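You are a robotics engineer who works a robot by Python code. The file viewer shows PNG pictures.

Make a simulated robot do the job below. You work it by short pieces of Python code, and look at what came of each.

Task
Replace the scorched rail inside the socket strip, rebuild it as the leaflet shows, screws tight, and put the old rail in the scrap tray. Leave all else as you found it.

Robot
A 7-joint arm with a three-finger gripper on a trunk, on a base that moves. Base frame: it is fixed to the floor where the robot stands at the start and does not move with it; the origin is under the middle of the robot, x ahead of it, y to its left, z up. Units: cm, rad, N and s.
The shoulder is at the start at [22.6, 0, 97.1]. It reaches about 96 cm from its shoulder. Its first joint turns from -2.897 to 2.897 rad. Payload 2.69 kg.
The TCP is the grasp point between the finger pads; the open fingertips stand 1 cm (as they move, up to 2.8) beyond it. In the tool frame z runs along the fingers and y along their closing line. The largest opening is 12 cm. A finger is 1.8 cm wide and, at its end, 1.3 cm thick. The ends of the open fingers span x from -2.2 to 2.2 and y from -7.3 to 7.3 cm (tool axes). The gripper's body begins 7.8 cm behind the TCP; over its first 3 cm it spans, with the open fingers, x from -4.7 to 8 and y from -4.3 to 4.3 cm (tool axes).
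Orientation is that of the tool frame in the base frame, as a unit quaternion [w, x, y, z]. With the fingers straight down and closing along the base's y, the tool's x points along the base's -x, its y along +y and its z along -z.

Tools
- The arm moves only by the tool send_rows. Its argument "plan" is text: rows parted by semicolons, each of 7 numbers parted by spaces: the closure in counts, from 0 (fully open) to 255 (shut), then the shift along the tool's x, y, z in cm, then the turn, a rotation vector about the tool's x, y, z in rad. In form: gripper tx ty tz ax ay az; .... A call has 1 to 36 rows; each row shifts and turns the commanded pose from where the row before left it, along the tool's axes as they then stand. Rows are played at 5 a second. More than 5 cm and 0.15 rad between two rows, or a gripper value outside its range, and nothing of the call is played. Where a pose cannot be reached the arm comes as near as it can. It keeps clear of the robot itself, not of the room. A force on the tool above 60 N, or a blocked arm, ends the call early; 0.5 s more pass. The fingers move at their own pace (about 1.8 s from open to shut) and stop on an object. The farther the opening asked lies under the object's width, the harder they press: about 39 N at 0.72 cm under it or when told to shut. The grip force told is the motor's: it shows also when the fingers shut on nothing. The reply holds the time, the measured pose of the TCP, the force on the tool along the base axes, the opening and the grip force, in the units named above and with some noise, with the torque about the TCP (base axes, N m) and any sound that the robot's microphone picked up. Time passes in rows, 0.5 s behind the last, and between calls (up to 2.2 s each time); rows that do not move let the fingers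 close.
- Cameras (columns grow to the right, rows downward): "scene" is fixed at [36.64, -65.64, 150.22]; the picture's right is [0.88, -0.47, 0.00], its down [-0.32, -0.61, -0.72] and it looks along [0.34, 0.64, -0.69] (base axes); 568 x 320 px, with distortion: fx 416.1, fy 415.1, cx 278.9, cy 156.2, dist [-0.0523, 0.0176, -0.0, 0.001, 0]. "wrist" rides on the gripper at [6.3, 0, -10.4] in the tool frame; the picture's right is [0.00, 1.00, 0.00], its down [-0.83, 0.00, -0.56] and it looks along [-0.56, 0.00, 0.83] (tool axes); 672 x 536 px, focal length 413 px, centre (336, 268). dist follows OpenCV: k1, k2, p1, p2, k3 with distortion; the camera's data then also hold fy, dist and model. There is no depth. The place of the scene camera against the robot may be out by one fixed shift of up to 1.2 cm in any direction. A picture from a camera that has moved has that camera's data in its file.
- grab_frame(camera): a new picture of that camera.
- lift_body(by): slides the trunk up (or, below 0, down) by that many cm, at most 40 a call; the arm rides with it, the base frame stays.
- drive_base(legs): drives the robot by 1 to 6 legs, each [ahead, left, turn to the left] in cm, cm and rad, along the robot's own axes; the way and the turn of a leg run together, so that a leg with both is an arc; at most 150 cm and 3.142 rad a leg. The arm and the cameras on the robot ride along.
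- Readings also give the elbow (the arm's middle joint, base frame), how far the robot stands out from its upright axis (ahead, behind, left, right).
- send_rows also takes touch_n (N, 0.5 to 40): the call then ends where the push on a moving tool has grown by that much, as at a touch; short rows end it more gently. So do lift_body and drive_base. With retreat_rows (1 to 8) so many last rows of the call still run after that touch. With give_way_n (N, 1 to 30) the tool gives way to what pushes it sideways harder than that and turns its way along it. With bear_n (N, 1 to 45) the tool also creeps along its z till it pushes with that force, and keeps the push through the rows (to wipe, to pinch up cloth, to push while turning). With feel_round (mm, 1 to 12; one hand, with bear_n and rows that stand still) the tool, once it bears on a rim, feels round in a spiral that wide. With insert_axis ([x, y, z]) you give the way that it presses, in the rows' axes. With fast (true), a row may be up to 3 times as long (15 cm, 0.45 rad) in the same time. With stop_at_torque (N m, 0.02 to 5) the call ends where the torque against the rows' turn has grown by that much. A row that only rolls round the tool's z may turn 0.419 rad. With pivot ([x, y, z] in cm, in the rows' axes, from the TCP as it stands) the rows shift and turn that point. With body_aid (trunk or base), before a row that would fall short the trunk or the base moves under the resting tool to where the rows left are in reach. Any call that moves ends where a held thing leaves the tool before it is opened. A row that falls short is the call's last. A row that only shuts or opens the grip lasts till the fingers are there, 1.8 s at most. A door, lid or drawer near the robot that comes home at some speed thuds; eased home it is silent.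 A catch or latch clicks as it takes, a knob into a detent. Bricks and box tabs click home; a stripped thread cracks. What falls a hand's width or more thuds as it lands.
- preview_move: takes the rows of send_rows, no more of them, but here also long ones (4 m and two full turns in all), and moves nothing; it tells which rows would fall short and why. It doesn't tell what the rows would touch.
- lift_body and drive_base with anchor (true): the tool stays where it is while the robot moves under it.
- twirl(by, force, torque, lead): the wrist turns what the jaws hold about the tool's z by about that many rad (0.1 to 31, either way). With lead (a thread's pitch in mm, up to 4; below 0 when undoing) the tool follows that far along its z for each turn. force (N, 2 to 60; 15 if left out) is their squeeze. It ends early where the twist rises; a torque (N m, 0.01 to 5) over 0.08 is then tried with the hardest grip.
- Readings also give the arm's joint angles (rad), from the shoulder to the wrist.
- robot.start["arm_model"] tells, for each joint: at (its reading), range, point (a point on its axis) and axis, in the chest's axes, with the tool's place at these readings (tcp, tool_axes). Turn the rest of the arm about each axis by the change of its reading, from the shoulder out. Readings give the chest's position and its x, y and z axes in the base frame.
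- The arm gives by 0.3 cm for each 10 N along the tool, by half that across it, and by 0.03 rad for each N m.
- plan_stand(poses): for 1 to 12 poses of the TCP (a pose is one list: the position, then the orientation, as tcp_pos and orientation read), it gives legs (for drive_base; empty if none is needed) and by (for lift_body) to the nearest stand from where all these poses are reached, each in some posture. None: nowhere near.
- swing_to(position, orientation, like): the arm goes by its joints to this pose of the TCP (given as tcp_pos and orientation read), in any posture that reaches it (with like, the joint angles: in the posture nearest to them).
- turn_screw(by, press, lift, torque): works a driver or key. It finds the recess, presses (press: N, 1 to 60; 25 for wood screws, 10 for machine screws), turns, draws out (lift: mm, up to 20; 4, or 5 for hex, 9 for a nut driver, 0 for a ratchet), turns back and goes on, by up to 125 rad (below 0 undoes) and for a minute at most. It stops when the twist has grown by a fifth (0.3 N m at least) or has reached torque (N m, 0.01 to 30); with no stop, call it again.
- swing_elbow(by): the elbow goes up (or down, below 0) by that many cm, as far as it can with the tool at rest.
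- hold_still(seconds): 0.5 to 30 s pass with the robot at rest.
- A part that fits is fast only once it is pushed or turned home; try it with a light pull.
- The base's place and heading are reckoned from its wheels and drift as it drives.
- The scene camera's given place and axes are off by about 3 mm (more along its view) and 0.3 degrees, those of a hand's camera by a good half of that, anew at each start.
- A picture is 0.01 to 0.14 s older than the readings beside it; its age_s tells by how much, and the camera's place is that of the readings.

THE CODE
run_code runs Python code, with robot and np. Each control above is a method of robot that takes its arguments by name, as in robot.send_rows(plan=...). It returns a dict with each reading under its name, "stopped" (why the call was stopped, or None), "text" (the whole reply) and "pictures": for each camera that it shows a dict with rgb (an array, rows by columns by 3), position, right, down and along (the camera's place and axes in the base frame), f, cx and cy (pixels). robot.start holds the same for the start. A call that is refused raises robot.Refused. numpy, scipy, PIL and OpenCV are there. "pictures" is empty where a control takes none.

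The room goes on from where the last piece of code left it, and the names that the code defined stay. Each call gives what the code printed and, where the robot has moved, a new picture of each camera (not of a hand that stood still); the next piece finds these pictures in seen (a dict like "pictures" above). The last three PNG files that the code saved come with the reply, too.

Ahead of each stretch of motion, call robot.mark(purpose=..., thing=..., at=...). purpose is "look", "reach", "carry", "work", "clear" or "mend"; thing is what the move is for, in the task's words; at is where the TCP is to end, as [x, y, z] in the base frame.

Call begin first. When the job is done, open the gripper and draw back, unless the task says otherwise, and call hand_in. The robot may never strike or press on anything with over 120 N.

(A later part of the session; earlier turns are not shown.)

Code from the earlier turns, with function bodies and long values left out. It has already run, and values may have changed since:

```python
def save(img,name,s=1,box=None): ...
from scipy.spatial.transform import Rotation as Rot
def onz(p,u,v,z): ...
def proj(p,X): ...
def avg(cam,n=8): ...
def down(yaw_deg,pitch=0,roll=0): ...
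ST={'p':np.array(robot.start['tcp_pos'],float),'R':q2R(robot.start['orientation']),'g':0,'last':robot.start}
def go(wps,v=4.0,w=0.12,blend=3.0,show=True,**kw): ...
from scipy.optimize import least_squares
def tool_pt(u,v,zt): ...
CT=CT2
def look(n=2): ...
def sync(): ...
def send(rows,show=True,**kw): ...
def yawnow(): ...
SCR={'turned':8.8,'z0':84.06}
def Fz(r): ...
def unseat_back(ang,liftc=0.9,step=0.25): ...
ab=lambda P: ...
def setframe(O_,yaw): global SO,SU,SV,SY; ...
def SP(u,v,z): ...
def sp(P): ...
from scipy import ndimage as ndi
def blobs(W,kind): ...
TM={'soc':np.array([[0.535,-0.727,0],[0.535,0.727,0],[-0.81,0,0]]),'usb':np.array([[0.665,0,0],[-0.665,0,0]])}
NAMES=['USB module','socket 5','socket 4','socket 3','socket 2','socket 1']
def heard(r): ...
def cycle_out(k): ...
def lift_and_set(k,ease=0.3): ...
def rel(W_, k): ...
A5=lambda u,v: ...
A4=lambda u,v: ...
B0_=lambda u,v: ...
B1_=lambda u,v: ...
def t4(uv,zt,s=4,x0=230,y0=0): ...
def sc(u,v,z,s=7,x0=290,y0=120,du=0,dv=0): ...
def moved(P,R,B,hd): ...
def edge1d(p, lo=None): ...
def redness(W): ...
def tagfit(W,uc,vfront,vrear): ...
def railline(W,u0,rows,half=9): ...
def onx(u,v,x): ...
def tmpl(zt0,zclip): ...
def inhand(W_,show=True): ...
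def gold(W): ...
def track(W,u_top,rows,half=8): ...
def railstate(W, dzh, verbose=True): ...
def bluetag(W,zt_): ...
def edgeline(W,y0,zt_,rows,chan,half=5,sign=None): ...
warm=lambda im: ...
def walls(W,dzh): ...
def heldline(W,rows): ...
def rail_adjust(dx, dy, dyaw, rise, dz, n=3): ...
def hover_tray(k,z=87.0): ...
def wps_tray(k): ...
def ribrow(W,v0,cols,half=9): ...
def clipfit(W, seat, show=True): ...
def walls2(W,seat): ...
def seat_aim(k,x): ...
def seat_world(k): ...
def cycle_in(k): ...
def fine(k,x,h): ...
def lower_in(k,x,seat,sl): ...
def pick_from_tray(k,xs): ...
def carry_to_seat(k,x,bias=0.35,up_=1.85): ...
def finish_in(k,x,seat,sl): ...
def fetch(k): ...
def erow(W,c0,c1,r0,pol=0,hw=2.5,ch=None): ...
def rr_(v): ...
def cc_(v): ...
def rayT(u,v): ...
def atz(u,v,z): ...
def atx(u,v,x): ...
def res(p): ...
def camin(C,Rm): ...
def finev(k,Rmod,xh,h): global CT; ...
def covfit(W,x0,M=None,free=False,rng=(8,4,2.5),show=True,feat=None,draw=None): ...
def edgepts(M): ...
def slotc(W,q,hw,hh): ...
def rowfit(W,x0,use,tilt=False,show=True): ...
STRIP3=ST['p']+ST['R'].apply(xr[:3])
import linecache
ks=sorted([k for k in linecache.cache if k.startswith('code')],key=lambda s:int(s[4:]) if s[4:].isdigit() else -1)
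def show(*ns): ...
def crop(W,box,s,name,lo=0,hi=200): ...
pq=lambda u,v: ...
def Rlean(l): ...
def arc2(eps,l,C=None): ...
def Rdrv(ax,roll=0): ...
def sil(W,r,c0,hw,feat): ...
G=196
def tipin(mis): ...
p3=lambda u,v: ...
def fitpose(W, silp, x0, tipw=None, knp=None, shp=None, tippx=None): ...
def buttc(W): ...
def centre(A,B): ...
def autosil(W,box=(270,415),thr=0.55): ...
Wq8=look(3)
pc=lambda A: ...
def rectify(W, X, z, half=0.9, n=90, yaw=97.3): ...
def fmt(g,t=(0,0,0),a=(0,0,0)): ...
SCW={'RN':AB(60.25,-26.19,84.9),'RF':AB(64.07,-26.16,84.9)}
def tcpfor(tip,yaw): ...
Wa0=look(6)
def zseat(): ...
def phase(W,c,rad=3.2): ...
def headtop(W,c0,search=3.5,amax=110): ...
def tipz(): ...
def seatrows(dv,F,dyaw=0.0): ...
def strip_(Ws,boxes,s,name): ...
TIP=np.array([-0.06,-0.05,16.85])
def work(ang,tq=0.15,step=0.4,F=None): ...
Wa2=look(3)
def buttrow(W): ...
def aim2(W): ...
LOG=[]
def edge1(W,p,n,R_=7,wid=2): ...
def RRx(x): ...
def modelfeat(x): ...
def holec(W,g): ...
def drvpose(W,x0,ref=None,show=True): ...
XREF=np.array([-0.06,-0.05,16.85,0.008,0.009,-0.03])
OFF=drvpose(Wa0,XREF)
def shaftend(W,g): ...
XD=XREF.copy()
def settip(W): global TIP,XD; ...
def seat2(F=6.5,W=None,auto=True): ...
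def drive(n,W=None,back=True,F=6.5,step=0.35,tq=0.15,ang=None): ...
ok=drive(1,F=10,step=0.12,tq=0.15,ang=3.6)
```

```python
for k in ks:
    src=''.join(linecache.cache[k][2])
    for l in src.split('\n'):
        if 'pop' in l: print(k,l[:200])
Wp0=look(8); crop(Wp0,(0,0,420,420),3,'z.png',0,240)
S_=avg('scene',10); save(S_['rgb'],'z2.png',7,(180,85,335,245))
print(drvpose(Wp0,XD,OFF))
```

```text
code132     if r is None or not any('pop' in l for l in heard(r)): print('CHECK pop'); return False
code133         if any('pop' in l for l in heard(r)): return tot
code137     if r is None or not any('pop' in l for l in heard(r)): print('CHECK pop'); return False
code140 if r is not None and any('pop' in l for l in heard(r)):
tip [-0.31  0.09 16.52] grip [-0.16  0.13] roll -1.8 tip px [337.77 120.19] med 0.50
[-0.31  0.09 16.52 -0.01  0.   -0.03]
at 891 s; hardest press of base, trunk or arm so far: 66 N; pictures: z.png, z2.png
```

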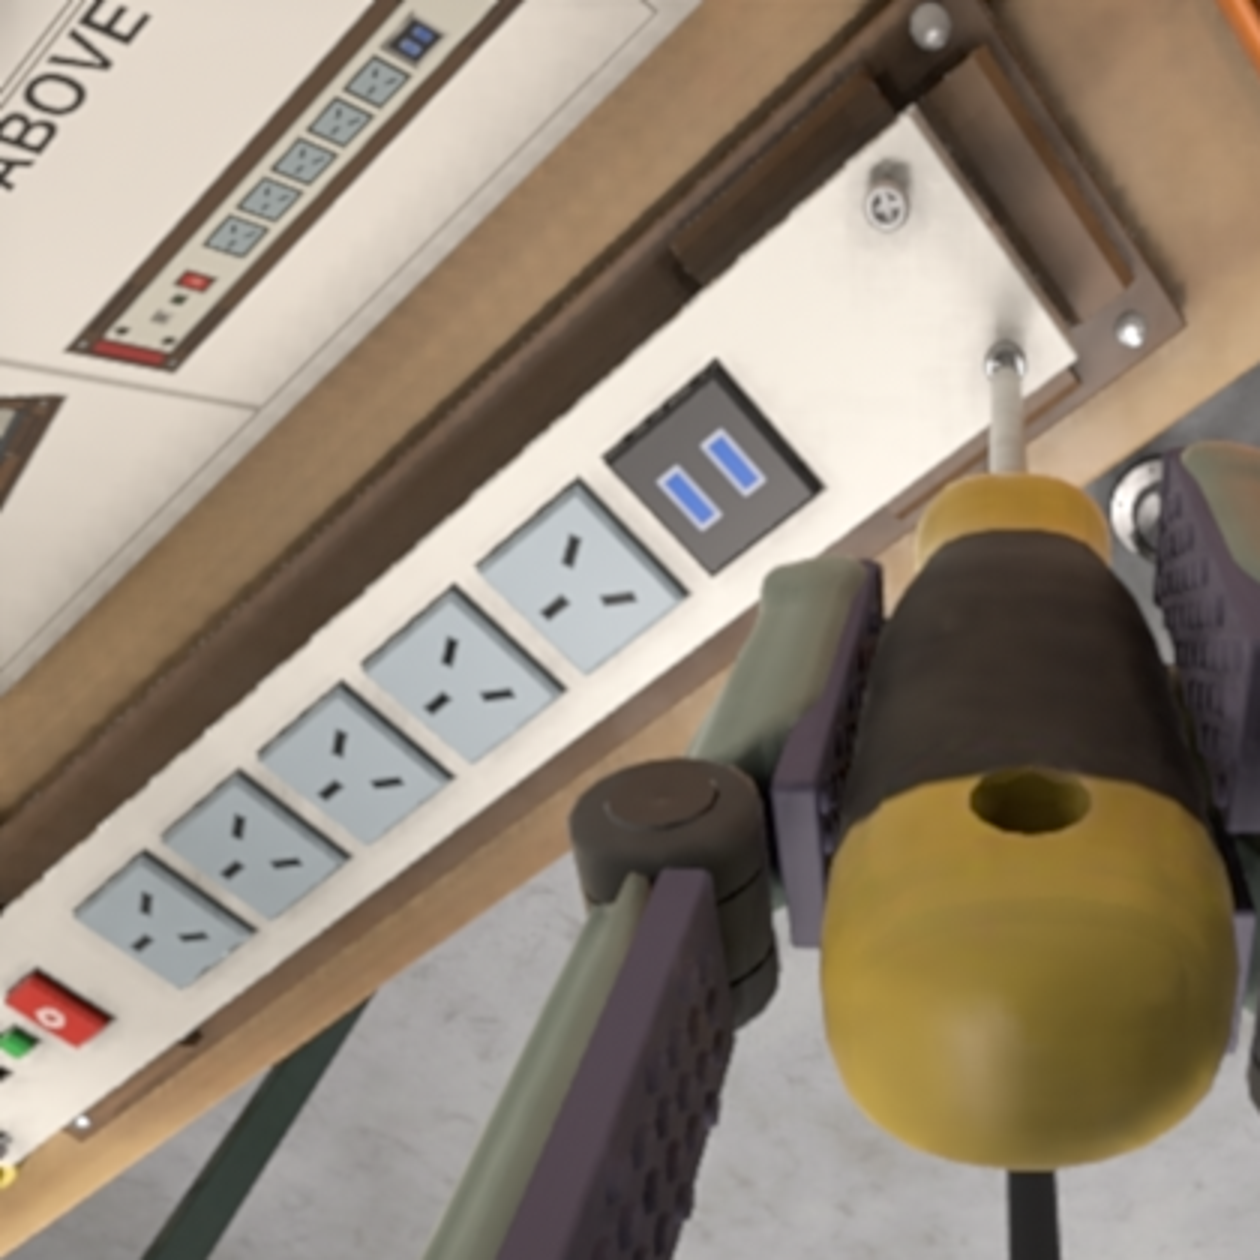

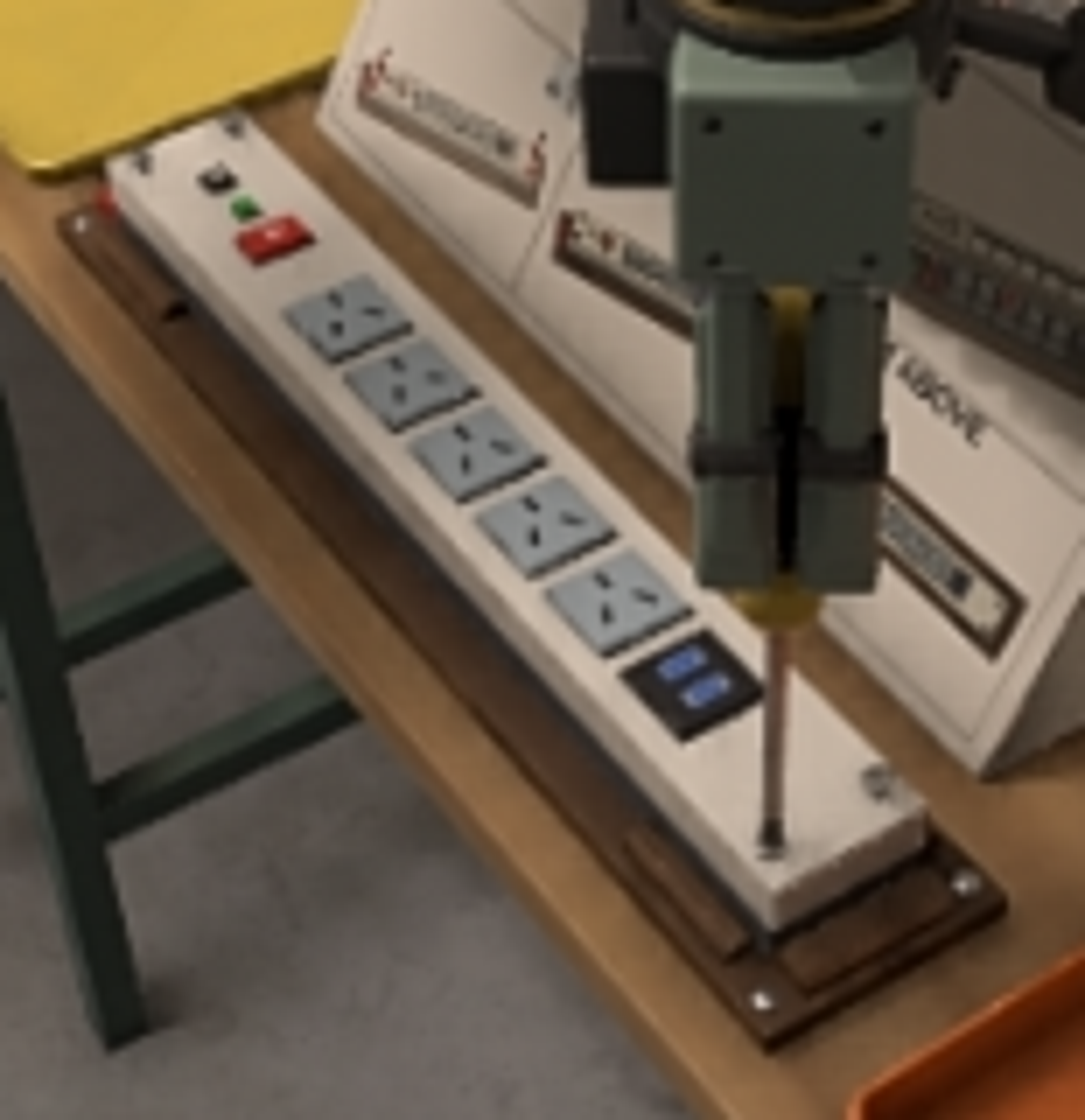

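```python
def rowcheck(W,show=True):
    B=blobs(W,'soc'); Bu_=blobs(W,'usb')
    Rr=down(97.9); P=[];idx=[]
    for k in range(6):
        for p in (TM['usb'] if k==0 else TM['soc']): P.append(p+[4.21*(3-k),0,0]); idx.append(k)
    P=np.array(P); idx=np.array(idx)
    X=lambda x: STRIP3+x[:3]+(Rot.from_rotvec(x[3:6])*Rr).apply(P)
    x=np.zeros(6)
    for tol in (9,4,2.5):
        pr=proj(W,X(x)); ob=[]
        for q,k in zip(pr,idx):
            C_=Bu_ if k==0 else B
            if len(C_)==0: ob.append([1e3,1e3]); continue
            ob.append(C_[np.argmin(np.linalg.norm(C_-q,axis=1))])
        ob=np.array(ob); ok=np.linalg.norm(ob-pr,axis=1)<tol
        s=least_squares(lambda y:np.r_[(proj(W,X(y))-ob)[ok].ravel(),y[3:5]*60,y[2]*2],x); x=s.x
    res=ob-proj(W,X(x)); print('fit',x[:3],np.degrees(x[3:]),ok.sum())
    for k in range(6):
        m=(idx==k)&ok
        if m.any():
            c=X(x)[m].mean(0); print(' k',k,'res px',res[m].mean(0),'per 0.1 up',proj(W,c+[0,0,0.1])-proj(W,c),'n',m.sum())
    return x
_b=blobs
def blobs(W,kind):
    if kind=='usb': return _b(W,kind)
    g=W['rgb'].mean(2); bg=ndi.median_filter(g,size=21); d=np.clip((bg-g)/(bg+1),0,1); lab,n=ndi.label(d>0.35); out=[]
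    for i,sl in enumerate(ndi.find_objects(lab),1):
        h,w=sl[0].stop-sl[0].start,sl[1].stop-sl[1].start
        if max(h,w)>16 or max(h,w)<3: continue
        s2=(slice(max(sl[0].start-3,0),sl[0].stop+3),slice(max(sl[1].start-3,0),sl[1].stop+3)); ww=d[s2]*ndi.binary_dilation(lab[s2]==i,iterations=2); ww[ww<0.08]=0; c=ndi.center_of_mass(ww); out.append((c[1]+s2[1].start,c[0]+s2[0].start))
    return np.array(out)
xr_=rowcheck(Wp0); blobs=_b
ims=[]
for W in (Wp0,Wa2,Wq8):
    I=rectify(W,STRIP3-12.63*SV,84.4,half=3.2,n=200,yaw=98); ims.append(np.clip(I*240/np.percentile(I,95),0,255)**0.6*255**0.4)
save(np.hstack(ims),'z.png',2.5)
```

```text
fit [ 0.08 -0.07  0.03] [0.08 0.01 0.22] 17
 k 0 res px [-0.07 -0.14] per 0.1 up [-0.31  0.51] n 2
 k 1 res px [0.04 0.08] per 0.1 up [-0.42  0.59] n 3
 k 2 res px [0.04 0.03] per 0.1 up [-0.52  0.65] n 3
 k 3 res px [0.02 0.01] per 0.1 up [-0.59  0.7 ] n 3
 k 4 res px [-0.04 -0.01] per 0.1 up [-0.65  0.74] n 3
 k 5 res px [-0.02 -0.03] per 0.1 up [-0.7   0.77] n 3
at 891 s; hardest press of base, trunk or arm so far: 66 N; pictures: z.png
```

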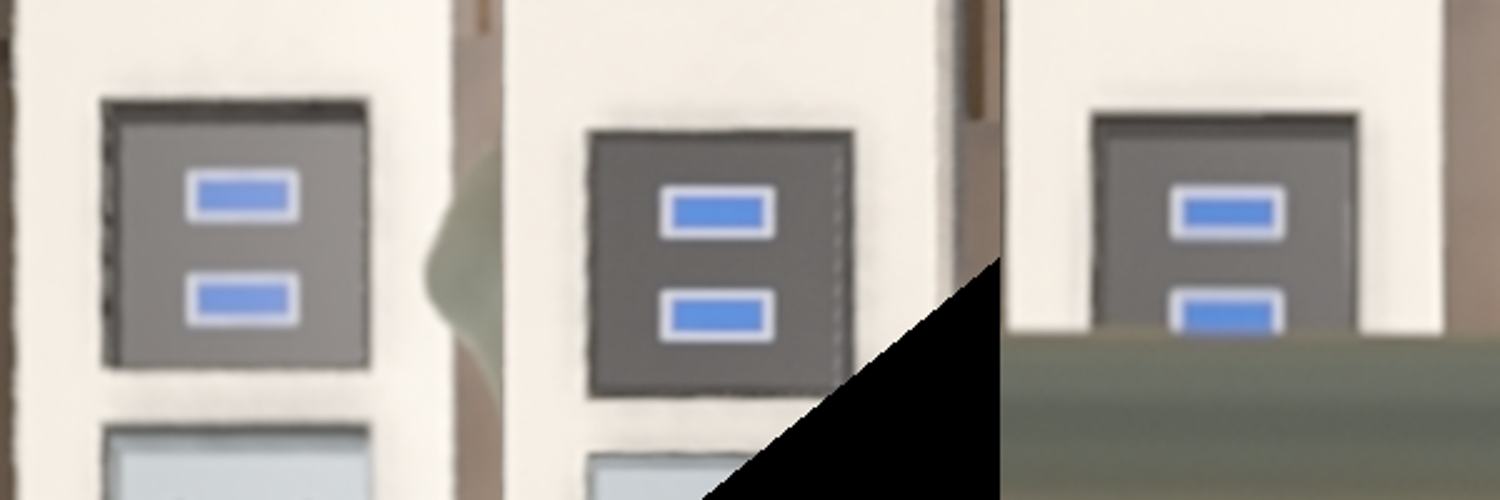

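```python
def tq(r): return r['torque'][2]
r=send([fmt(255,(0,0,0.25)),fmt(255,(0,0,0.2)),fmt(255),fmt(255),fmt(255)],show=False); print('press',tipz(),Fz(r),r['torque'],r['joint angles'][6],heard(r))
for i in range(6):
    r=send([fmt(255,a=(0,0,0.025))]*2+[fmt(255)]*2,show=False,pivot=list(TIP)); print('z %.2f F %.1f'%(tipz(),Fz(r)),r['torque'],r['joint angles'][6],heard(r))
    if tq(r)>0.1 or heard(r): break
```

```text
press 84.02205560061874 5.51 [-0.01, 0.01, -0.01] -1.079 []
z 83.96 F 5.4 [0.02, 0.01, 0.12] -1.028 []
at 893 s; hardest press of base, trunk or arm so far: 66 N; pictures: scene, wrist
```

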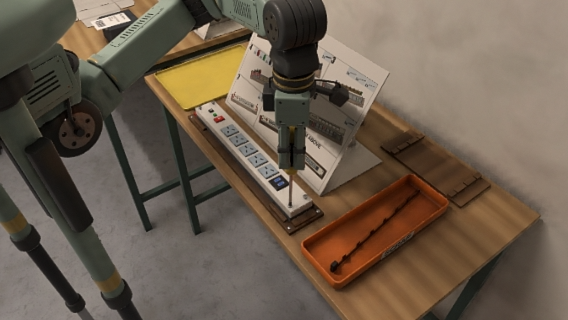

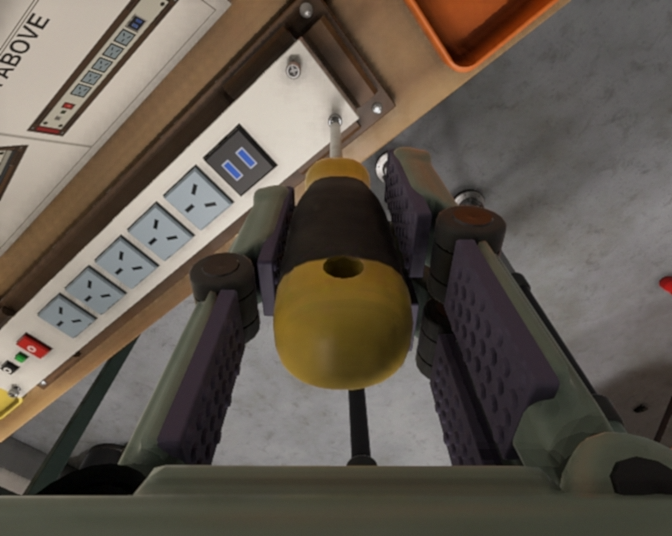

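```python
for i in range(6):
    r=send([fmt(255,(0,0,0.15 if i==0 else 0),(0,0,0.025))]*2+[fmt(255)]*2,show=False,pivot=list(TIP)); print('z %.2f F %.1f'%(tipz(),Fz(r)),r['torque'],r['joint angles'][6],'w',r['gripper_width'],r['grip_force'],heard(r))
    if tq(r)>0.3 or heard(r): break
Wp1=look(4); drvpose(Wp1,XD,OFF); strip_([Wp0,Wp1],[(316,95,356,135)]*2,12,'z.png')
```

```text
z 84.00 F 12.6 [0.11, 0.1, 0.16] -0.986 w 3.07 15.5 []
z 84.03 F 12.3 [0.14, 0.08, 0.14] -0.939 w 3.07 15.9 []
z 84.07 F 12.3 [0.05, -0.03, 0.11] -0.888 w 3.07 16.1 []
z 84.06 F 11.9 [-0.11, 0.06, 0.14] -0.829 w 3.07 15.9 []
z 83.97 F 12.7 [0.04, -0.03, 0.17] -0.782 w 3.07 16.1 []
z 83.94 F 12.0 [0.03, -0.01, 0.19] -0.737 w 3.07 15.5 []
tip [-0.55 -0.03 16.52] grip [-0.18  0.12] roll -5.6 tip px [335.87 124.13] med 0.40
at 898 s; hardest press of base, trunk or arm so far: 66 N; pictures: scene, wrist, z.png
```

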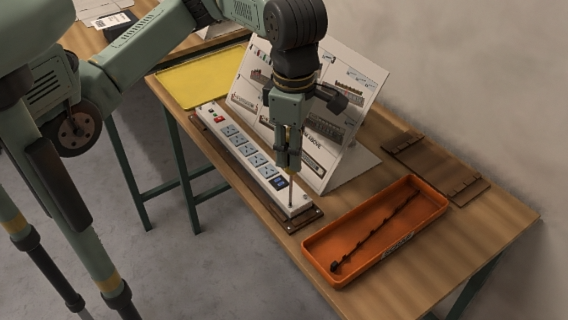

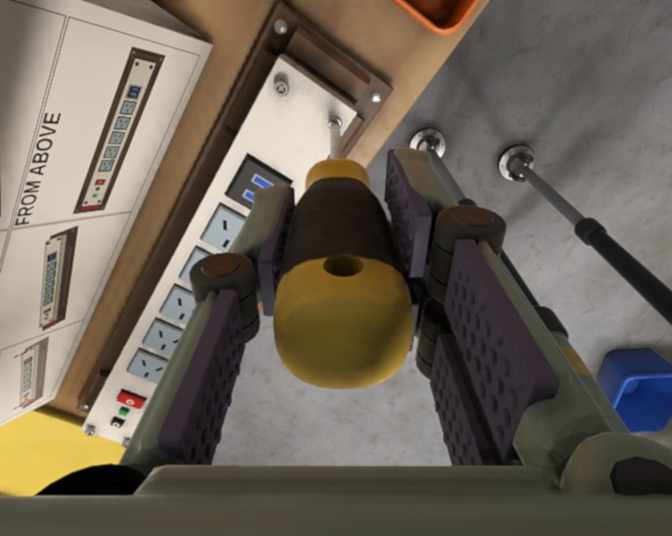

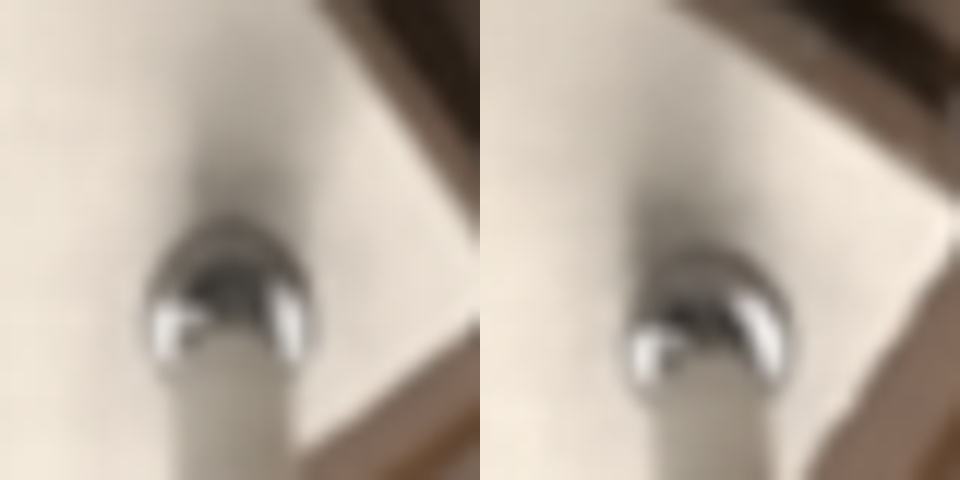

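```python
XD=drvpose(Wp1,XD,OFF,show=False); TIP=np.array([-0.47,-0.08,16.53])
q7a=ST['last']['joint angles'][6]
r=send([fmt(255,(0.0,0,0.04),(0,0,0.04))]*3+[fmt(255,(0,0,0.001),(0,0,0.07))]*24+[fmt(255)]*2,show=False,pivot=list(TIP),stop_at_torque=0.15)
print('turned',r['joint angles'][6]-q7a,'z %.2f F %.1f'%(tipz(),Fz(r)),r['wrist_force'],r['torque'],'w',r['gripper_width'],r['stopped'],heard(r))
Wp2=look(4); drvpose(Wp2,XD,OFF); strip_([Wp1,Wp2],[(316,95,356,135)]*2,12,'z.png')
```

```text
turned 1.021 z 84.06 F 0.6 [0.6, -0.8, -0.1] [-0.01, 0.01, 0.01] w 3.07 stopped in row 17: the torque grew by the amount asked; the commanded pose is now the measured one ['heard: pop']
tip [-0.64  0.1  16.45] grip [-0.15  0.09] roll -10.8 tip px [337.83 125.87] med 0.25
at 904 s; hardest press of base, trunk or arm so far: 66 N; pictures: scene, wrist, z.png
```

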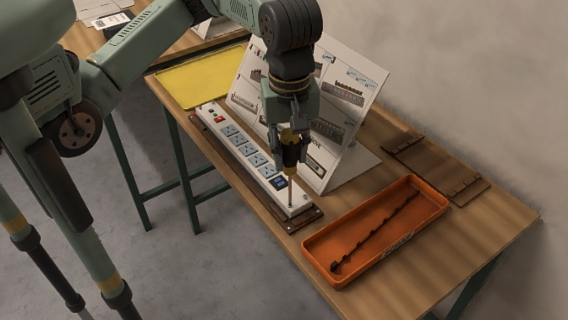

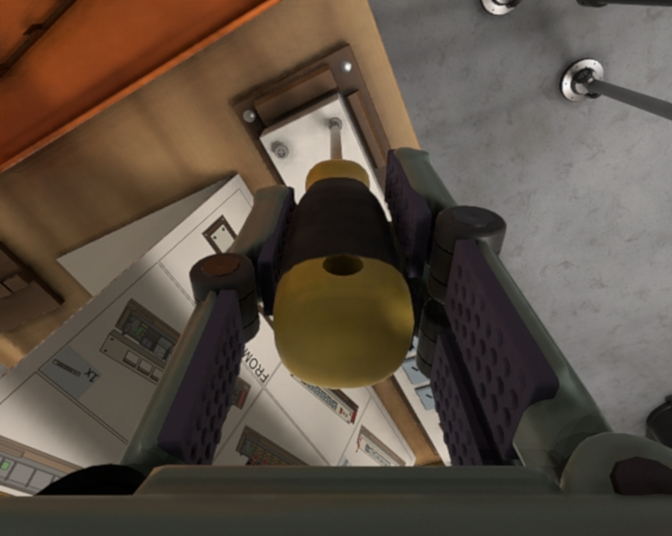

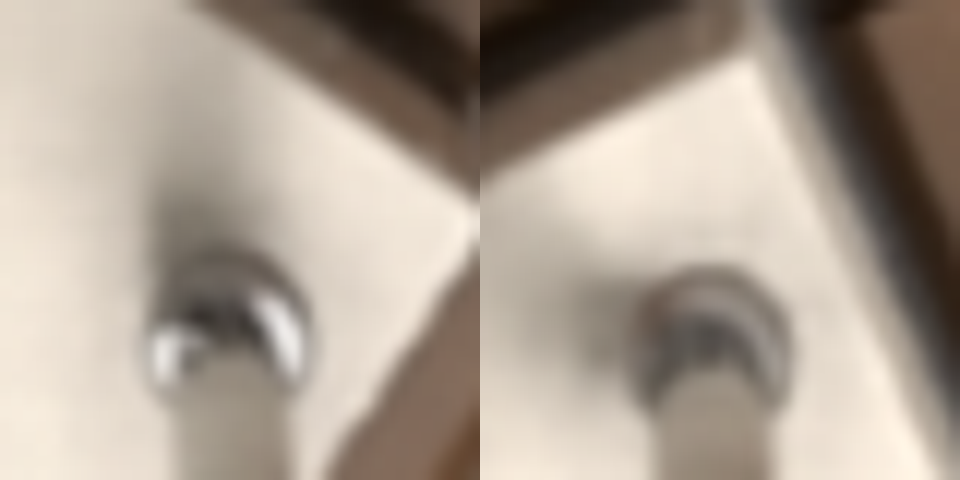

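```python
TIP=np.array([-0.58,0.0,16.47])
r=send([fmt(255,(0,0,0.3)),fmt(255,(0,0,0.25)),fmt(255),fmt(255)],show=False); print('press',tipz(),Fz(r),r['torque'],heard(r))
q7a=r['joint angles'][6]
r=send([fmt(255,a=(0,0,0.03))]*10+[fmt(255)]*2,show=False,pivot=list(TIP),stop_at_torque=0.15)
print('turned',r['joint angles'][6]-q7a,'z %.2f F %.1f'%(tipz(),Fz(r)),r['wrist_force'],r['torque'],'w',r['gripper_width'],r['stopped'],heard(r))
```

```text
press 84.11855707793953 7.91 [0.07, -0.04, 0.02] []
turned 0.013000000000000012 z 84.12 F 0.1 [-0.2, -0.2, -0.6] [-0.01, -0.03, 0.02] w 3.07 stopped in row 3: the torque grew by the amount asked; the commanded pose is now the measured one []
at 906 s; hardest press of base, trunk or arm so far: 66 N; pictures: scene, wrist
```

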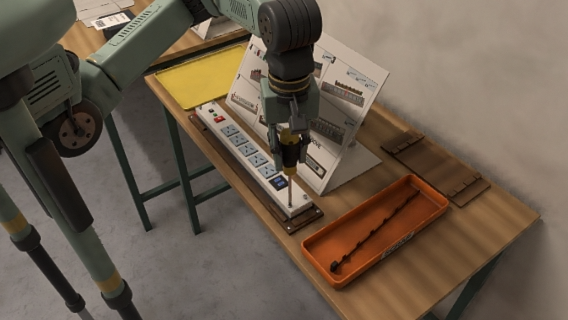

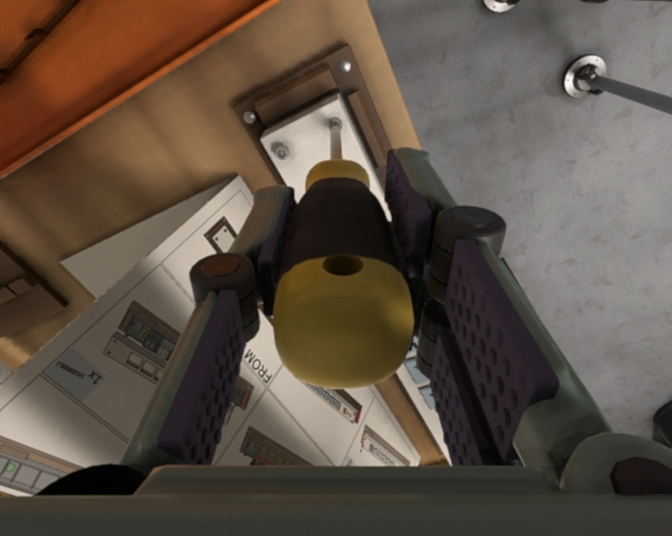

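```python
robot.mark(purpose='mend',thing='near right screw (find out what popped)',at=list(map(float,ST['p'])))
r=send([fmt(255,(0,0,0.35)),fmt(255,(0,0,0.3)),fmt(255),fmt(255)],show=False); print('press',tipz(),Fz(r),r['torque'],heard(r))
q7a=r['joint angles'][6]
for da in (0.2,0.2,0.5,0.7,0.7):
    n=int(np.ceil(da/0.1)); r=send([fmt(255,(0,0,-0.0122*da/n),(0,0,-da/n))]*n,show=False,pivot=list(TIP))
    print('%.2f z %.2f F %.1f'%(r['joint angles'][6]-q7a,tipz(),Fz(r)),r['wrist_force'],r['torque'],heard(r))
Wp3=look(4); XD=drvpose(Wp3,XD,OFF)
```

```text
press 84.06632818896662 10.649999999999999 [0.12, 0.01, 0.01] []
-0.17 z 84.05 F 13.3 [-0.9, 0.7, 12.6] [0.16, 0.15, -0.2] []
-0.35 z 84.03 F 11.0 [-1.8, -0.2, 10.3] [-0.03, -0.01, -0.24] []
-0.84 z 84.12 F 9.9 [-0.2, -0.3, 9.2] [-0.05, 0.08, -0.18] []
-1.54 z 83.99 F 11.0 [-0.6, -0.4, 10.3] [-0.09, -0.02, -0.08] []
-2.22 z 84.12 F 8.7 [0.3, -1.5, 8.0] [-0.25, -0.09, -0.06] []
tip [-0.6   0.08 16.51] grip [-0.18  0.1 ] roll -9.3 tip px [337.59 125.03] med 0.46
at 914 s; hardest press of base, trunk or arm so far: 66 N; pictures: scene, wrist
```

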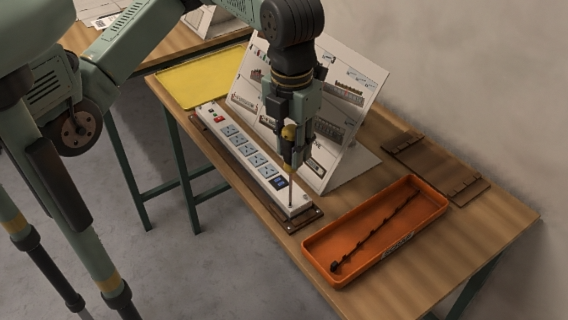

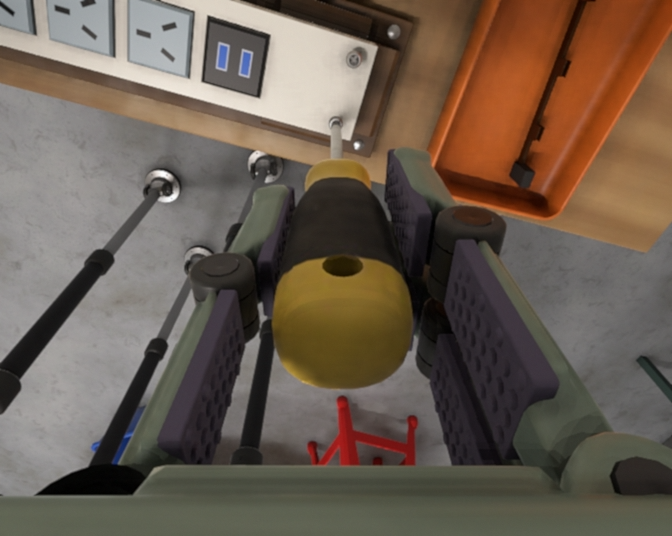

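```python
TIP=np.array([-0.56,0.0,16.5]); q7b=ST['last']['joint angles'][6]
r=send([fmt(255,(0,0,0.05),(0,0,0.06))]+[fmt(255,(0,0,0.0015),(0,0,0.12))]*15+[fmt(255)]*2,show=False,pivot=list(TIP),stop_at_torque=0.21)
print('turned',r['joint angles'][6]-q7b,'from tight',r['joint angles'][6]-q7a,'z %.2f F %.1f'%(tipz(),Fz(r)),r['wrist_force'],r['torque'],r['stopped'],heard(r))
```

```text
turned 1.3290000000000002 from tight -0.895 z 84.08 F 0.9 [-0.6, 0.2, 0.2] [0.02, -0.01, -0.01] stopped in row 13: the torque grew by the amount asked; the commanded pose is now the measured one []
at 919 s; hardest press of base, trunk or arm so far: 66 N; pictures: scene, wrist
```

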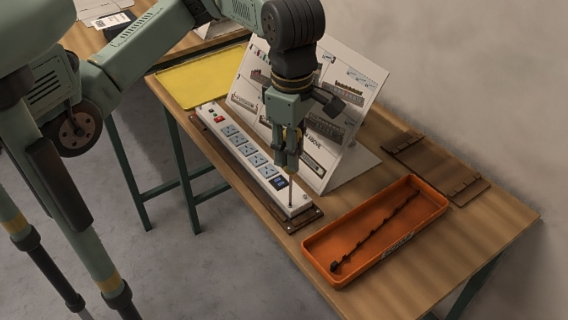

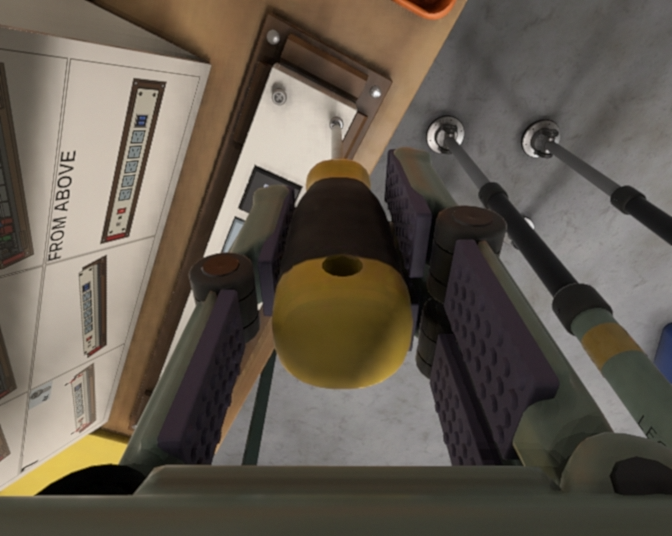

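```python
r=send([fmt(255,(0,0,0.3)),fmt(255,(0,0,0.25))]+[fmt(255,(0,0,-0.0015),(0,0,-0.12))]*13+[fmt(255)],show=False,pivot=list(TIP))
print('from tight',r['joint angles'][6]-q7a,'z %.2f F %.1f'%(tipz(),Fz(r)),r['torque'],heard(r),yawnow())
THRN=35.37+r['joint angles'][6]-q7a+0.12; print(THRN)
Wp4=look(4); XD=drvpose(Wp4,XD,OFF); TIP=np.array([XD[0]+0.03,XD[1]-0.06,XD[2]])
SCW['RN']=ST['p']+ST['R'].apply(TIP); print(ab(SCW['RN']))
Pu=STRIP3+[0.08,-0.07,0]-12.63*SV; tg=np.r_[(Pu-1.15*SV)[:2],85.3]
robot.mark(purpose='mend',thing='USB module (test that it holds)',at=list(map(float,tcpfor(tg-[0,0,0.8],188))))
tw=SCW['RN']; y0=yawnow()
r=go([(tcpfor(tw+[0,0,1.2],y0),down(y0),G),(tcpfor(tg+[0,0,0.3],188),down(188),G),(tcpfor(tg,188),down(188),G)],v=2.0,w=0.14,blend=0.8,show=False); r=send([fmt(G)]); print(heard(r))
Wu0=look(8); crop(Wu0,(136,20,436,220),4,'z.png',0,255)
```

```text
from tight -2.384 z 84.03 F 7.7 [-0.16, -0.15, -0.06] [] 213.0928142476542
33.105999999999995
tip [-0.49  0.22 16.52] grip [-0.17  0.09] roll -15.8 tip px [339.68 123.23] med 0.48
[ 60.25 -26.4   84.02]
t 924.4 ab [ 62.55 -20.73 101.48] ypr [-171.61   -0.39   -0.3 ] F [ 0.15  0.41 -0.79] T [0.06, 0.0, 0.0] w 3.07 gf 15.9 q [-0.04  1.89  1.97  1.78 -1.58] 
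[]
at 924 s; hardest press of base, trunk or arm so far: 66 N; pictures: scene, wrist, z.png
```

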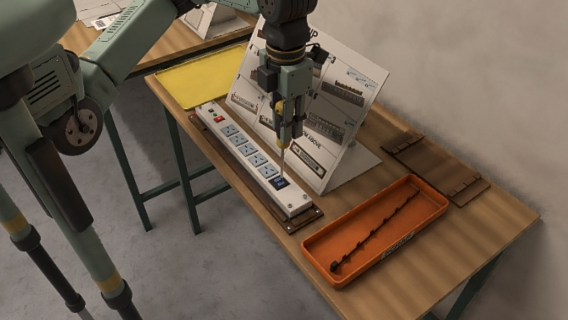

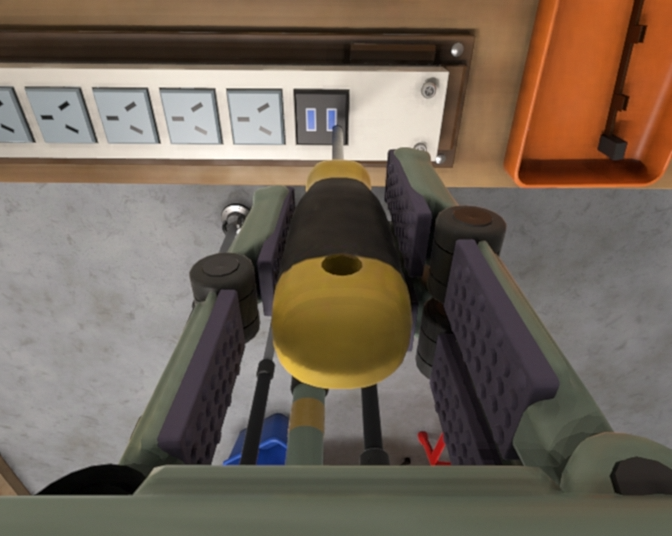

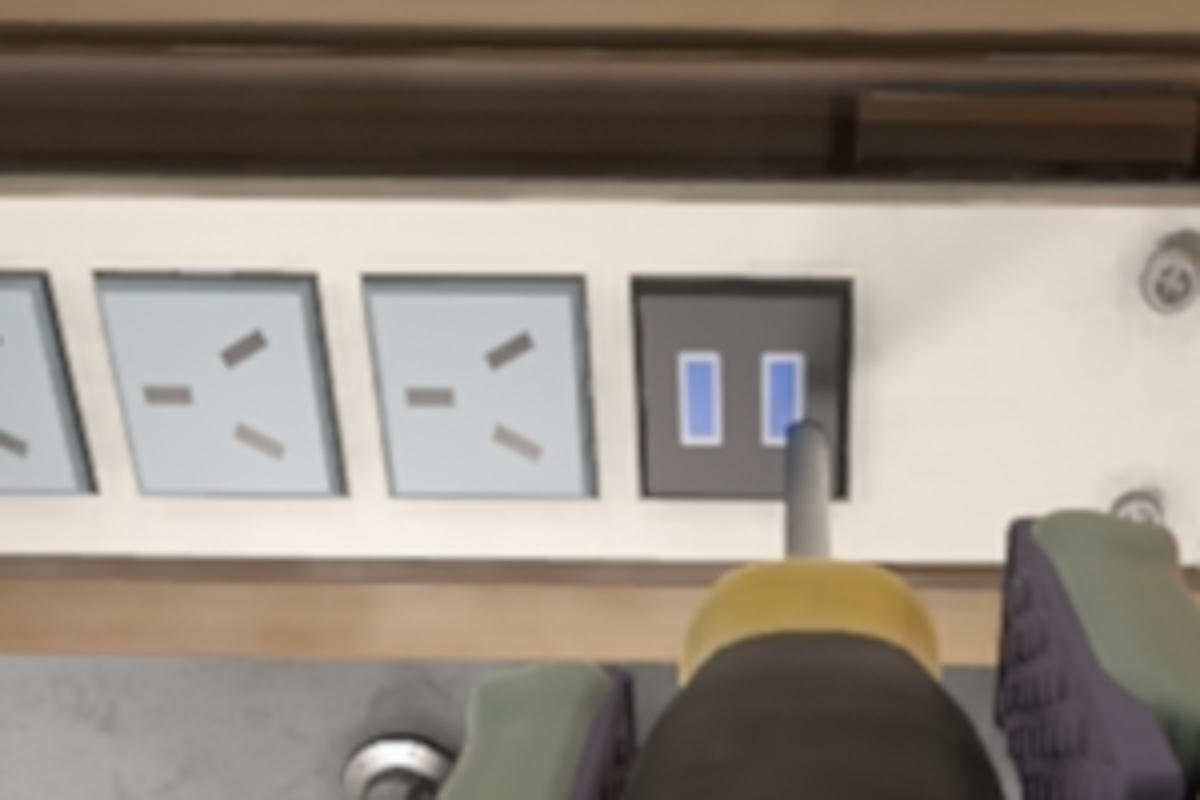

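```python
def drvpose(W,x0,ref=None,show=True):
    x=np.array(x0,float); x[5]=XREF[5]
    for R_ in (9,4):
        F,_=modelfeat(x); off=ref
        ob=np.array([(p@n+o)+edge1(W,p+o*n,n,R_ if i>7 else min(R_,6))[0] for i,((p,n),o) in enumerate(zip(F,off))])
        s=least_squares(lambda y:np.r_[np.array([p@n for p,n in modelfeat(y)[0]])+off-ob,(y[5]-XREF[5])/0.01],x,loss='soft_l1',f_scale=0.4,x_scale=[1,1,1,.05,.05,.1]); x=s.x
    ax=RRx(x).apply([0,0,1]); P0=x[:3]-ax*(x[2]-0.5)/ax[2]
    if show: print('tip',x[:3],'grip',P0[:2],'tip px',proj(CT,x[:3]-0.25*ax),'med %.2f'%np.median(np.abs(s.fun)))
    return x
XD=drvpose(Wu0,XD,OFF)
def cen(W,q,hw,hh,kind):
    for it in range(2):
        r0,c0=int(round(q[1]-hh)),int(round(q[0]-hw)); p=W['rgb'][r0:r0+2*hh+1,c0:c0+2*hw+1]
        if kind=='usb': d=p.mean(2)-np.percentile(p.mean(2),15); d=np.clip(d/50,0,1)
        else: g=p.mean(2); d=np.percentile(g,70)-g; d=np.clip(d/np.percentile(d,96),0,1); d[d<0.15]=0
        c=ndi.center_of_mass(d); q=np.array([c[1]+c0,c[0]+r0])
    return q
def marks(W,off=(0,0)):
    out=[]
    for q,hw,hh,kd in [((311,119.5),9,15,'usb'),((243.5,119),9,5,'s'),((263.3,107),9,7,'s'),((177.5,118.5),9,5,'s'),((197,106.7),9,7,'s'),((112,118),9,5,'s'),((131,106.3),9,7,'s'),((47,117.5),9,5,'s'),((65,106),9,7,'s')]:
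        out.append(cen(W,np.array(q)*[1,1]+off+[(q[0]-336)*off[2] if len(off)>2 else 0,0] if len(off)==2 else np.array([q[0]+off[0]+(q[0]-336)*off[2],q[1]+off[1]]),hw,hh,kd))
    return np.array(out)
M0=marks(Wu0); print(np.round(M0,2))
r=send([fmt(G,(0,0,0.25))]*5,touch_n=3); print(tipz())
r=send([fmt(G,(0,0,0.2)),fmt(G,(0,0,0.15)),fmt(G),fmt(G),fmt(G)]); print(tipz())
Wu1=look(8); crop(Wu1,(136,20,436,220),4,'z.png',0,255)
```

```text
tip [-0.56  0.11 16.49] grip [-0.16  0.1 ] tip px [337.93 124.37] med 0.50
[[310.32 119.82]
 [242.98 118.72]
 [263.   107.17]
 [177.42 118.32]
 [196.48 106.7 ]
 [111.94 117.65]
 [129.96 106.04]
 [ 46.62 116.97]
 [ 63.51 105.34]]
t 925.9 ab [ 62.59 -20.68 100.89] ypr [-171.65   -0.42   -0.33] F [ 1.  -0.4 -0.7] T [-0.01, 0.01, 0.01] w 3.07 gf 15.9 q [-0.04  1.88  1.98  1.77 -1.58] stopped in row 5: the force on the tool changed by as much as was asked; the commanded pose now lies on the row's line, as far along as the tool got
   | heard: snap
84.37132371387352
t 927.0 ab [ 62.59 -20.67 100.78] ypr [-171.62   -0.36   -0.29] F [-0.18  0.1   1.77] T [0.05, 0.0, -0.02] w 3.07 gf 15.7 q [-0.04  1.88  1.98  1.77 -1.58] 
84.26354220256712
at 927 s; hardest press of base, trunk or arm so far: 66 N; pictures: scene, wrist, z.png
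```

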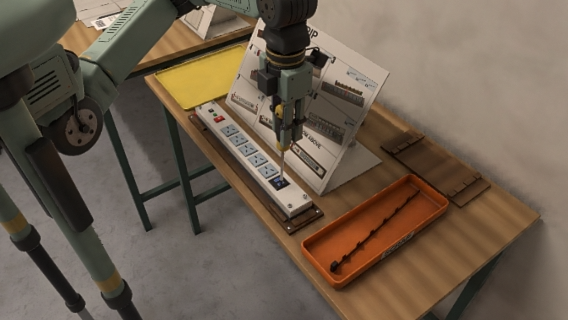

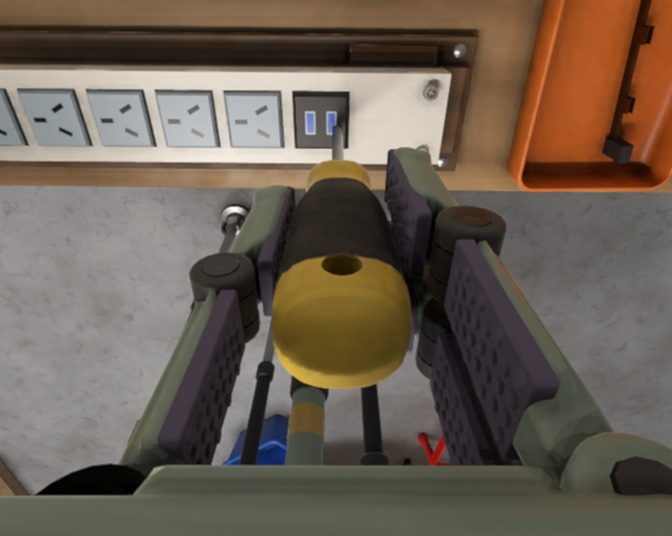

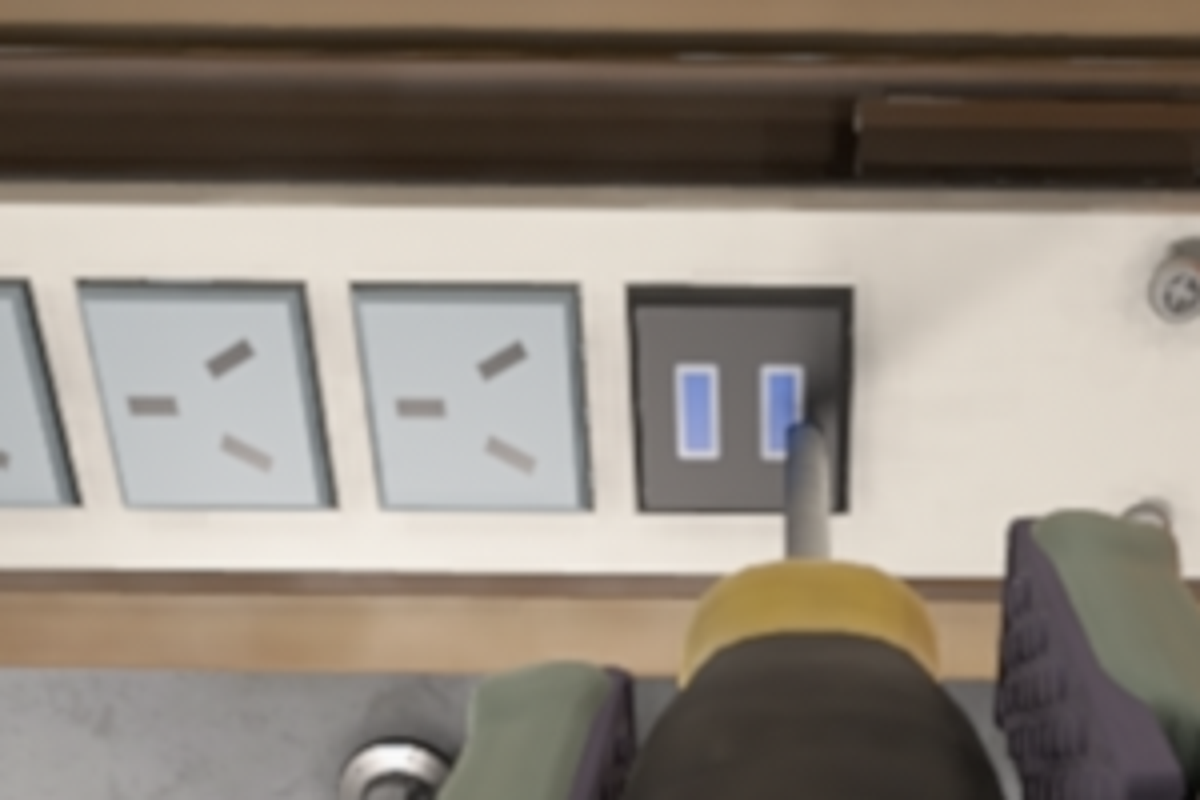

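```python
def marks(W,zf=84.53,dP=None):
    Rr=down(97.9); out=[]; P=[]
    for k in range(6):
        for j,p in enumerate(TM['usb'][1:] if k==0 else TM['soc'][[0,2]]):
            X=STRIP3+[0.08,-0.07,0]+Rr.apply(p+[4.21*(3-k),0,0]); P.append((k,X))
    pr=np.array([proj(W,X) for k,X in P]); off=cen(W,pr[0],9,15,'usb')-pr[0]
    for (k,X),q in zip(P,pr):
        if q[0]+off[0]<14: continue
        c=cen(W,q+off,9 ,15 if k==0 else 6,'usb' if k==0 else 's'); d=sp(onz(W,*c,zf))-sp(X); out.append((k,d[0],d[1]))
    return np.array(out)
def covedges(W):
    # u of the cover's near and far top edges along the strip
    out=[]
    for v_ in (-18,-15.4,-11.1,-6.9,-2.7,1.5,4):
        row=[v_]
        for u_,sg in ((-2.85,-1),(2.75,1)):
            q=proj(W,SP(u_-0.05,v_,84.22)); n=proj(W,SP(u_-0.05+0.3*sg,v_,84.22))-q; n/=np.linalg.norm(n)
            if not(5<q[0]<667): row.append(np.nan); continue
            g=W['rgb'].mean(2); ts=np.arange(-6,6,0.1); v=np.mean([ndi.map_coordinates(g,[q[1]+ts*n[1]+o*n[0],q[0]+ts*n[0]-o*n[1]],order=1) for o in range(-6,7,2)],0)
            hi=v[:10].mean(); lo=v[-15:].mean() if sg<0 else hi*0.72; i=np.argmax(v<(hi+lo)/2); row.append(sp(onz(W,*(q+ts[i]*n),84.22))[0])
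        out.append(row)
    return np.array(out)
for W in (Wu0,Wu1):
    m=marks(W); pf=np.polyfit(m[m[:,0]>=2,0],m[m[:,0]>=2,1],1); pv=np.polyfit(m[m[:,0]>=2,0],m[m[:,0]>=2,2],1)
    print('du',[(int(k),round(u-np.polyval(pf,k),3)) for k,u,v in m]); print('dv',[(int(k),round(v-np.polyval(pv,k),3)) for k,u,v in m])
    ce=covedges(W); rowu=lambda v_: np.polyval(pf,3+(v_+0.62)/4.21)+sp(STRIP3+[0.08,-0.07,0]+(v_+0.62)*down(97.9).apply([-1,0,0]))[0]
    print(np.round(np.c_[ce[:,0],ce[:,1]-[rowu(v_) for v_ in ce[:,0]],ce[:,2]-[rowu(v_) for v_ in ce[:,0]]],2))
```

```text
du [(0, np.float64(-0.009)), (1, np.float64(0.014)), (1, np.float64(0.016)), (2, np.float64(0.002)), (2, np.float64(-0.001)), (3, np.float64(-0.0)), (3, np.float64(-0.001)), (4, np.float64(0.001)), (4, np.float64(-0.0))]
dv [(0, np.float64(0.016)), (1, np.float64(-0.01)), (1, np.float64(-0.008)), (2, np.float64(-0.005)), (2, np.float64(0.002)), (3, np.float64(0.0)), (3, np.float64(0.005)), (4, np.float64(-0.001)), (4, np.float64(-0.002))]
[[-18.    -2.74   2.83]
 [-15.4   -2.73   2.83]
 [-11.1   -2.72   2.84]
 [ -6.9   -2.73   2.81]
 [ -2.7   -2.73   2.81]
 [  1.5   -2.75   2.78]
 [  4.    -2.77   2.81]]
du [(0, np.float64(-0.028)), (1, np.float64(0.016)), (1, np.float64(0.014)), (2, np.float64(0.002)), (2, np.float64(-0.001)), (3, np.float64(0.0)), (3, np.float64(-0.003)), (4, np.float64(0.002)), (4, np.float64(-0.001))]
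dv [(0, np.float64(0.011)), (1, np.float64(-0.017)), (1, np.float64(-0.01)), (2, np.float64(-0.009)), (2, np.float64(0.008)), (3, np.float64(-0.005)), (3, np.float64(0.006)), (4, np.float64(-0.005)), (4, np.float64(0.004))]
[[-18.    -2.77   2.83]
 [-15.4   -2.72   2.84]
 [-11.1   -2.73   2.83]
 [ -6.9   -2.73   2.83]
 [ -2.7   -2.75   2.81]
 [  1.5   -2.76   2.82]
 [  4.    -2.77   2.8 ]]
at 927 s; hardest press of base, trunk or arm so far: 66 N; pictures: none, as the robot has not moved
```

```python
TIP=np.array([-0.55,0.11,16.5])
def tipw(): return ST['p']+ST['R'].apply(TIP)
def modface(W,k):
    m=marks(W); Rr=down(97.9); X=STRIP3+[0.08,-0.07,0]+Rr.apply([4.21*(3-k),0,0]); mm=m[m[:,0]==k]; return X+mm[:,1].mean()*SU+mm[:,2].mean()*SV
P1=modface(Wu1,1)-0.1*SV; tw=tipw(); print(ab(P1),ab(tw))
robot.mark(purpose='mend',thing=NAMES[1]+' (press it home again)',at=list(map(float,tcpfor(np.r_[P1[:2],84.3],188))))
R_=down(188)
r=go([(tcpfor(tw+[0,0,0.9],188),R_,G),(tcpfor(np.r_[P1[:2],85.2],188),R_,G),(tcpfor(np.r_[P1[:2],84.7],188),R_,G)],v=2.0,blend=0.6,show=False); sync(); print(heard(r))
r=send([fmt(G,(0,0,0.2))]*4,touch_n=4); print(tipz())
Wu2=look(8); m=marks(Wu2); pf=np.polyfit(m[m[:,0]>=2,0],m[m[:,0]>=2,1],1); print([(int(k),round(float(u-np.polyval(pf,k)),3)) for k,u,v in m])
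```

```text
[ 62.13 -15.52  84.53] [ 61.93 -20.71  84.28]
[]
t 929.8 ab [ 62.68 -15.3  100.89] ypr [-172.41    0.04   -0.09] F [-0.3 -0.6 -0.8] T [-0.01, 0.0, 0.01] w 3.07 gf 15.6 q [-0.19  1.85  2.06  1.79 -1.51] stopped in row 4: the force on the tool changed by as much as was asked; the commanded pose now lies on the row's line, as far along as the tool got
   | heard: snap
84.38562519454791
[(0, -0.016), (1, -0.075), (1, -0.013), (2, 0.0), (2, -0.001), (3, -0.0), (3, 0.004), (4, -0.001), (4, -0.003), (5, -0.001), (5, 0.002)]
at 930 s; hardest press of base, trunk or arm so far: 66 N; pictures: scene, wrist
```

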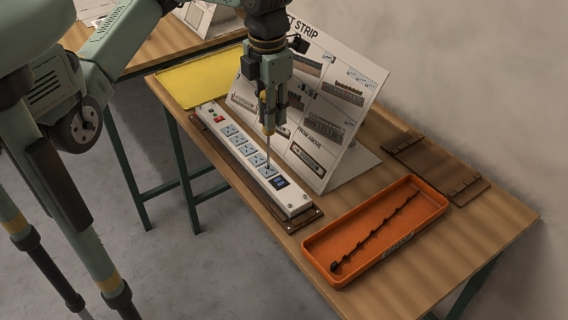

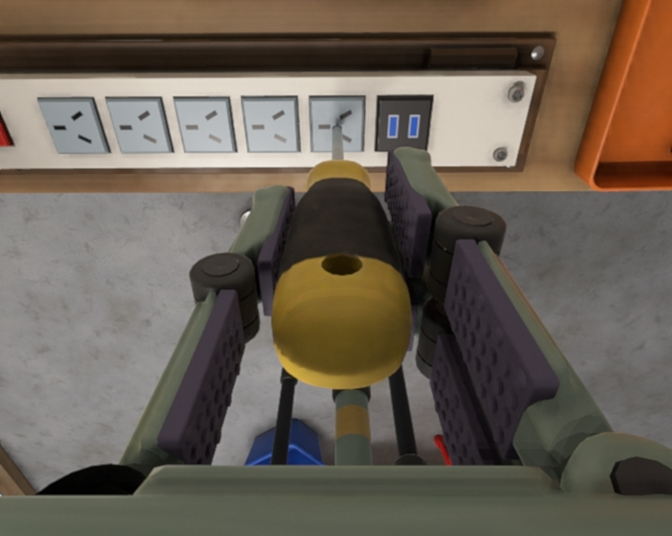

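```python
c4,s4_=headtop(Wu2,(516,92.5)); X=onz(Wu2,*c4,84.88); print(c4,s4_,ab(X))
def phase_w(W,X,z):
    I=rectify(W,X,z,half=0.6,n=61,yaw=0).mean(2); an=np.radians(np.arange(0,360,5.)); v=np.mean([ndi.map_coordinates(I,[30-r_*np.sin(an),30+r_*np.cos(an)],order=1) for r_ in (9,10.5,12)],0)
    z_=np.mean((v-v.mean())*np.exp(4j*an)); return (np.degrees(np.angle(z_))/4)%90,abs(z_)/v.mean()
for W,g in ((Wa0,(363.9,52.5)),(Wp0,(295,68.3)),(Wu2,c4),(Wp3,(354,58))):
    c,_=headtop(W,g,search=2); print(phase_w(W,onz(W,*c,84.85),84.85))
SCW['RF']=X; SCR.update(turned=0,z0=84.06)
```

```text
[516.5  93.3] 0.2642559293297543 [ 64.15 -26.18  84.88]
(np.float64(75.97854231929477), np.float64(0.049626431467785156))
(np.float64(74.82062108600138), np.float64(0.08704176135638626))
(np.float64(19.54158301263832), np.float64(0.01346908164484327))
(np.float64(73.45578828676294), np.float64(0.029946055340302234))
at 930 s; hardest press of base, trunk or arm so far: 66 N; pictures: none, as the robot has not moved
```

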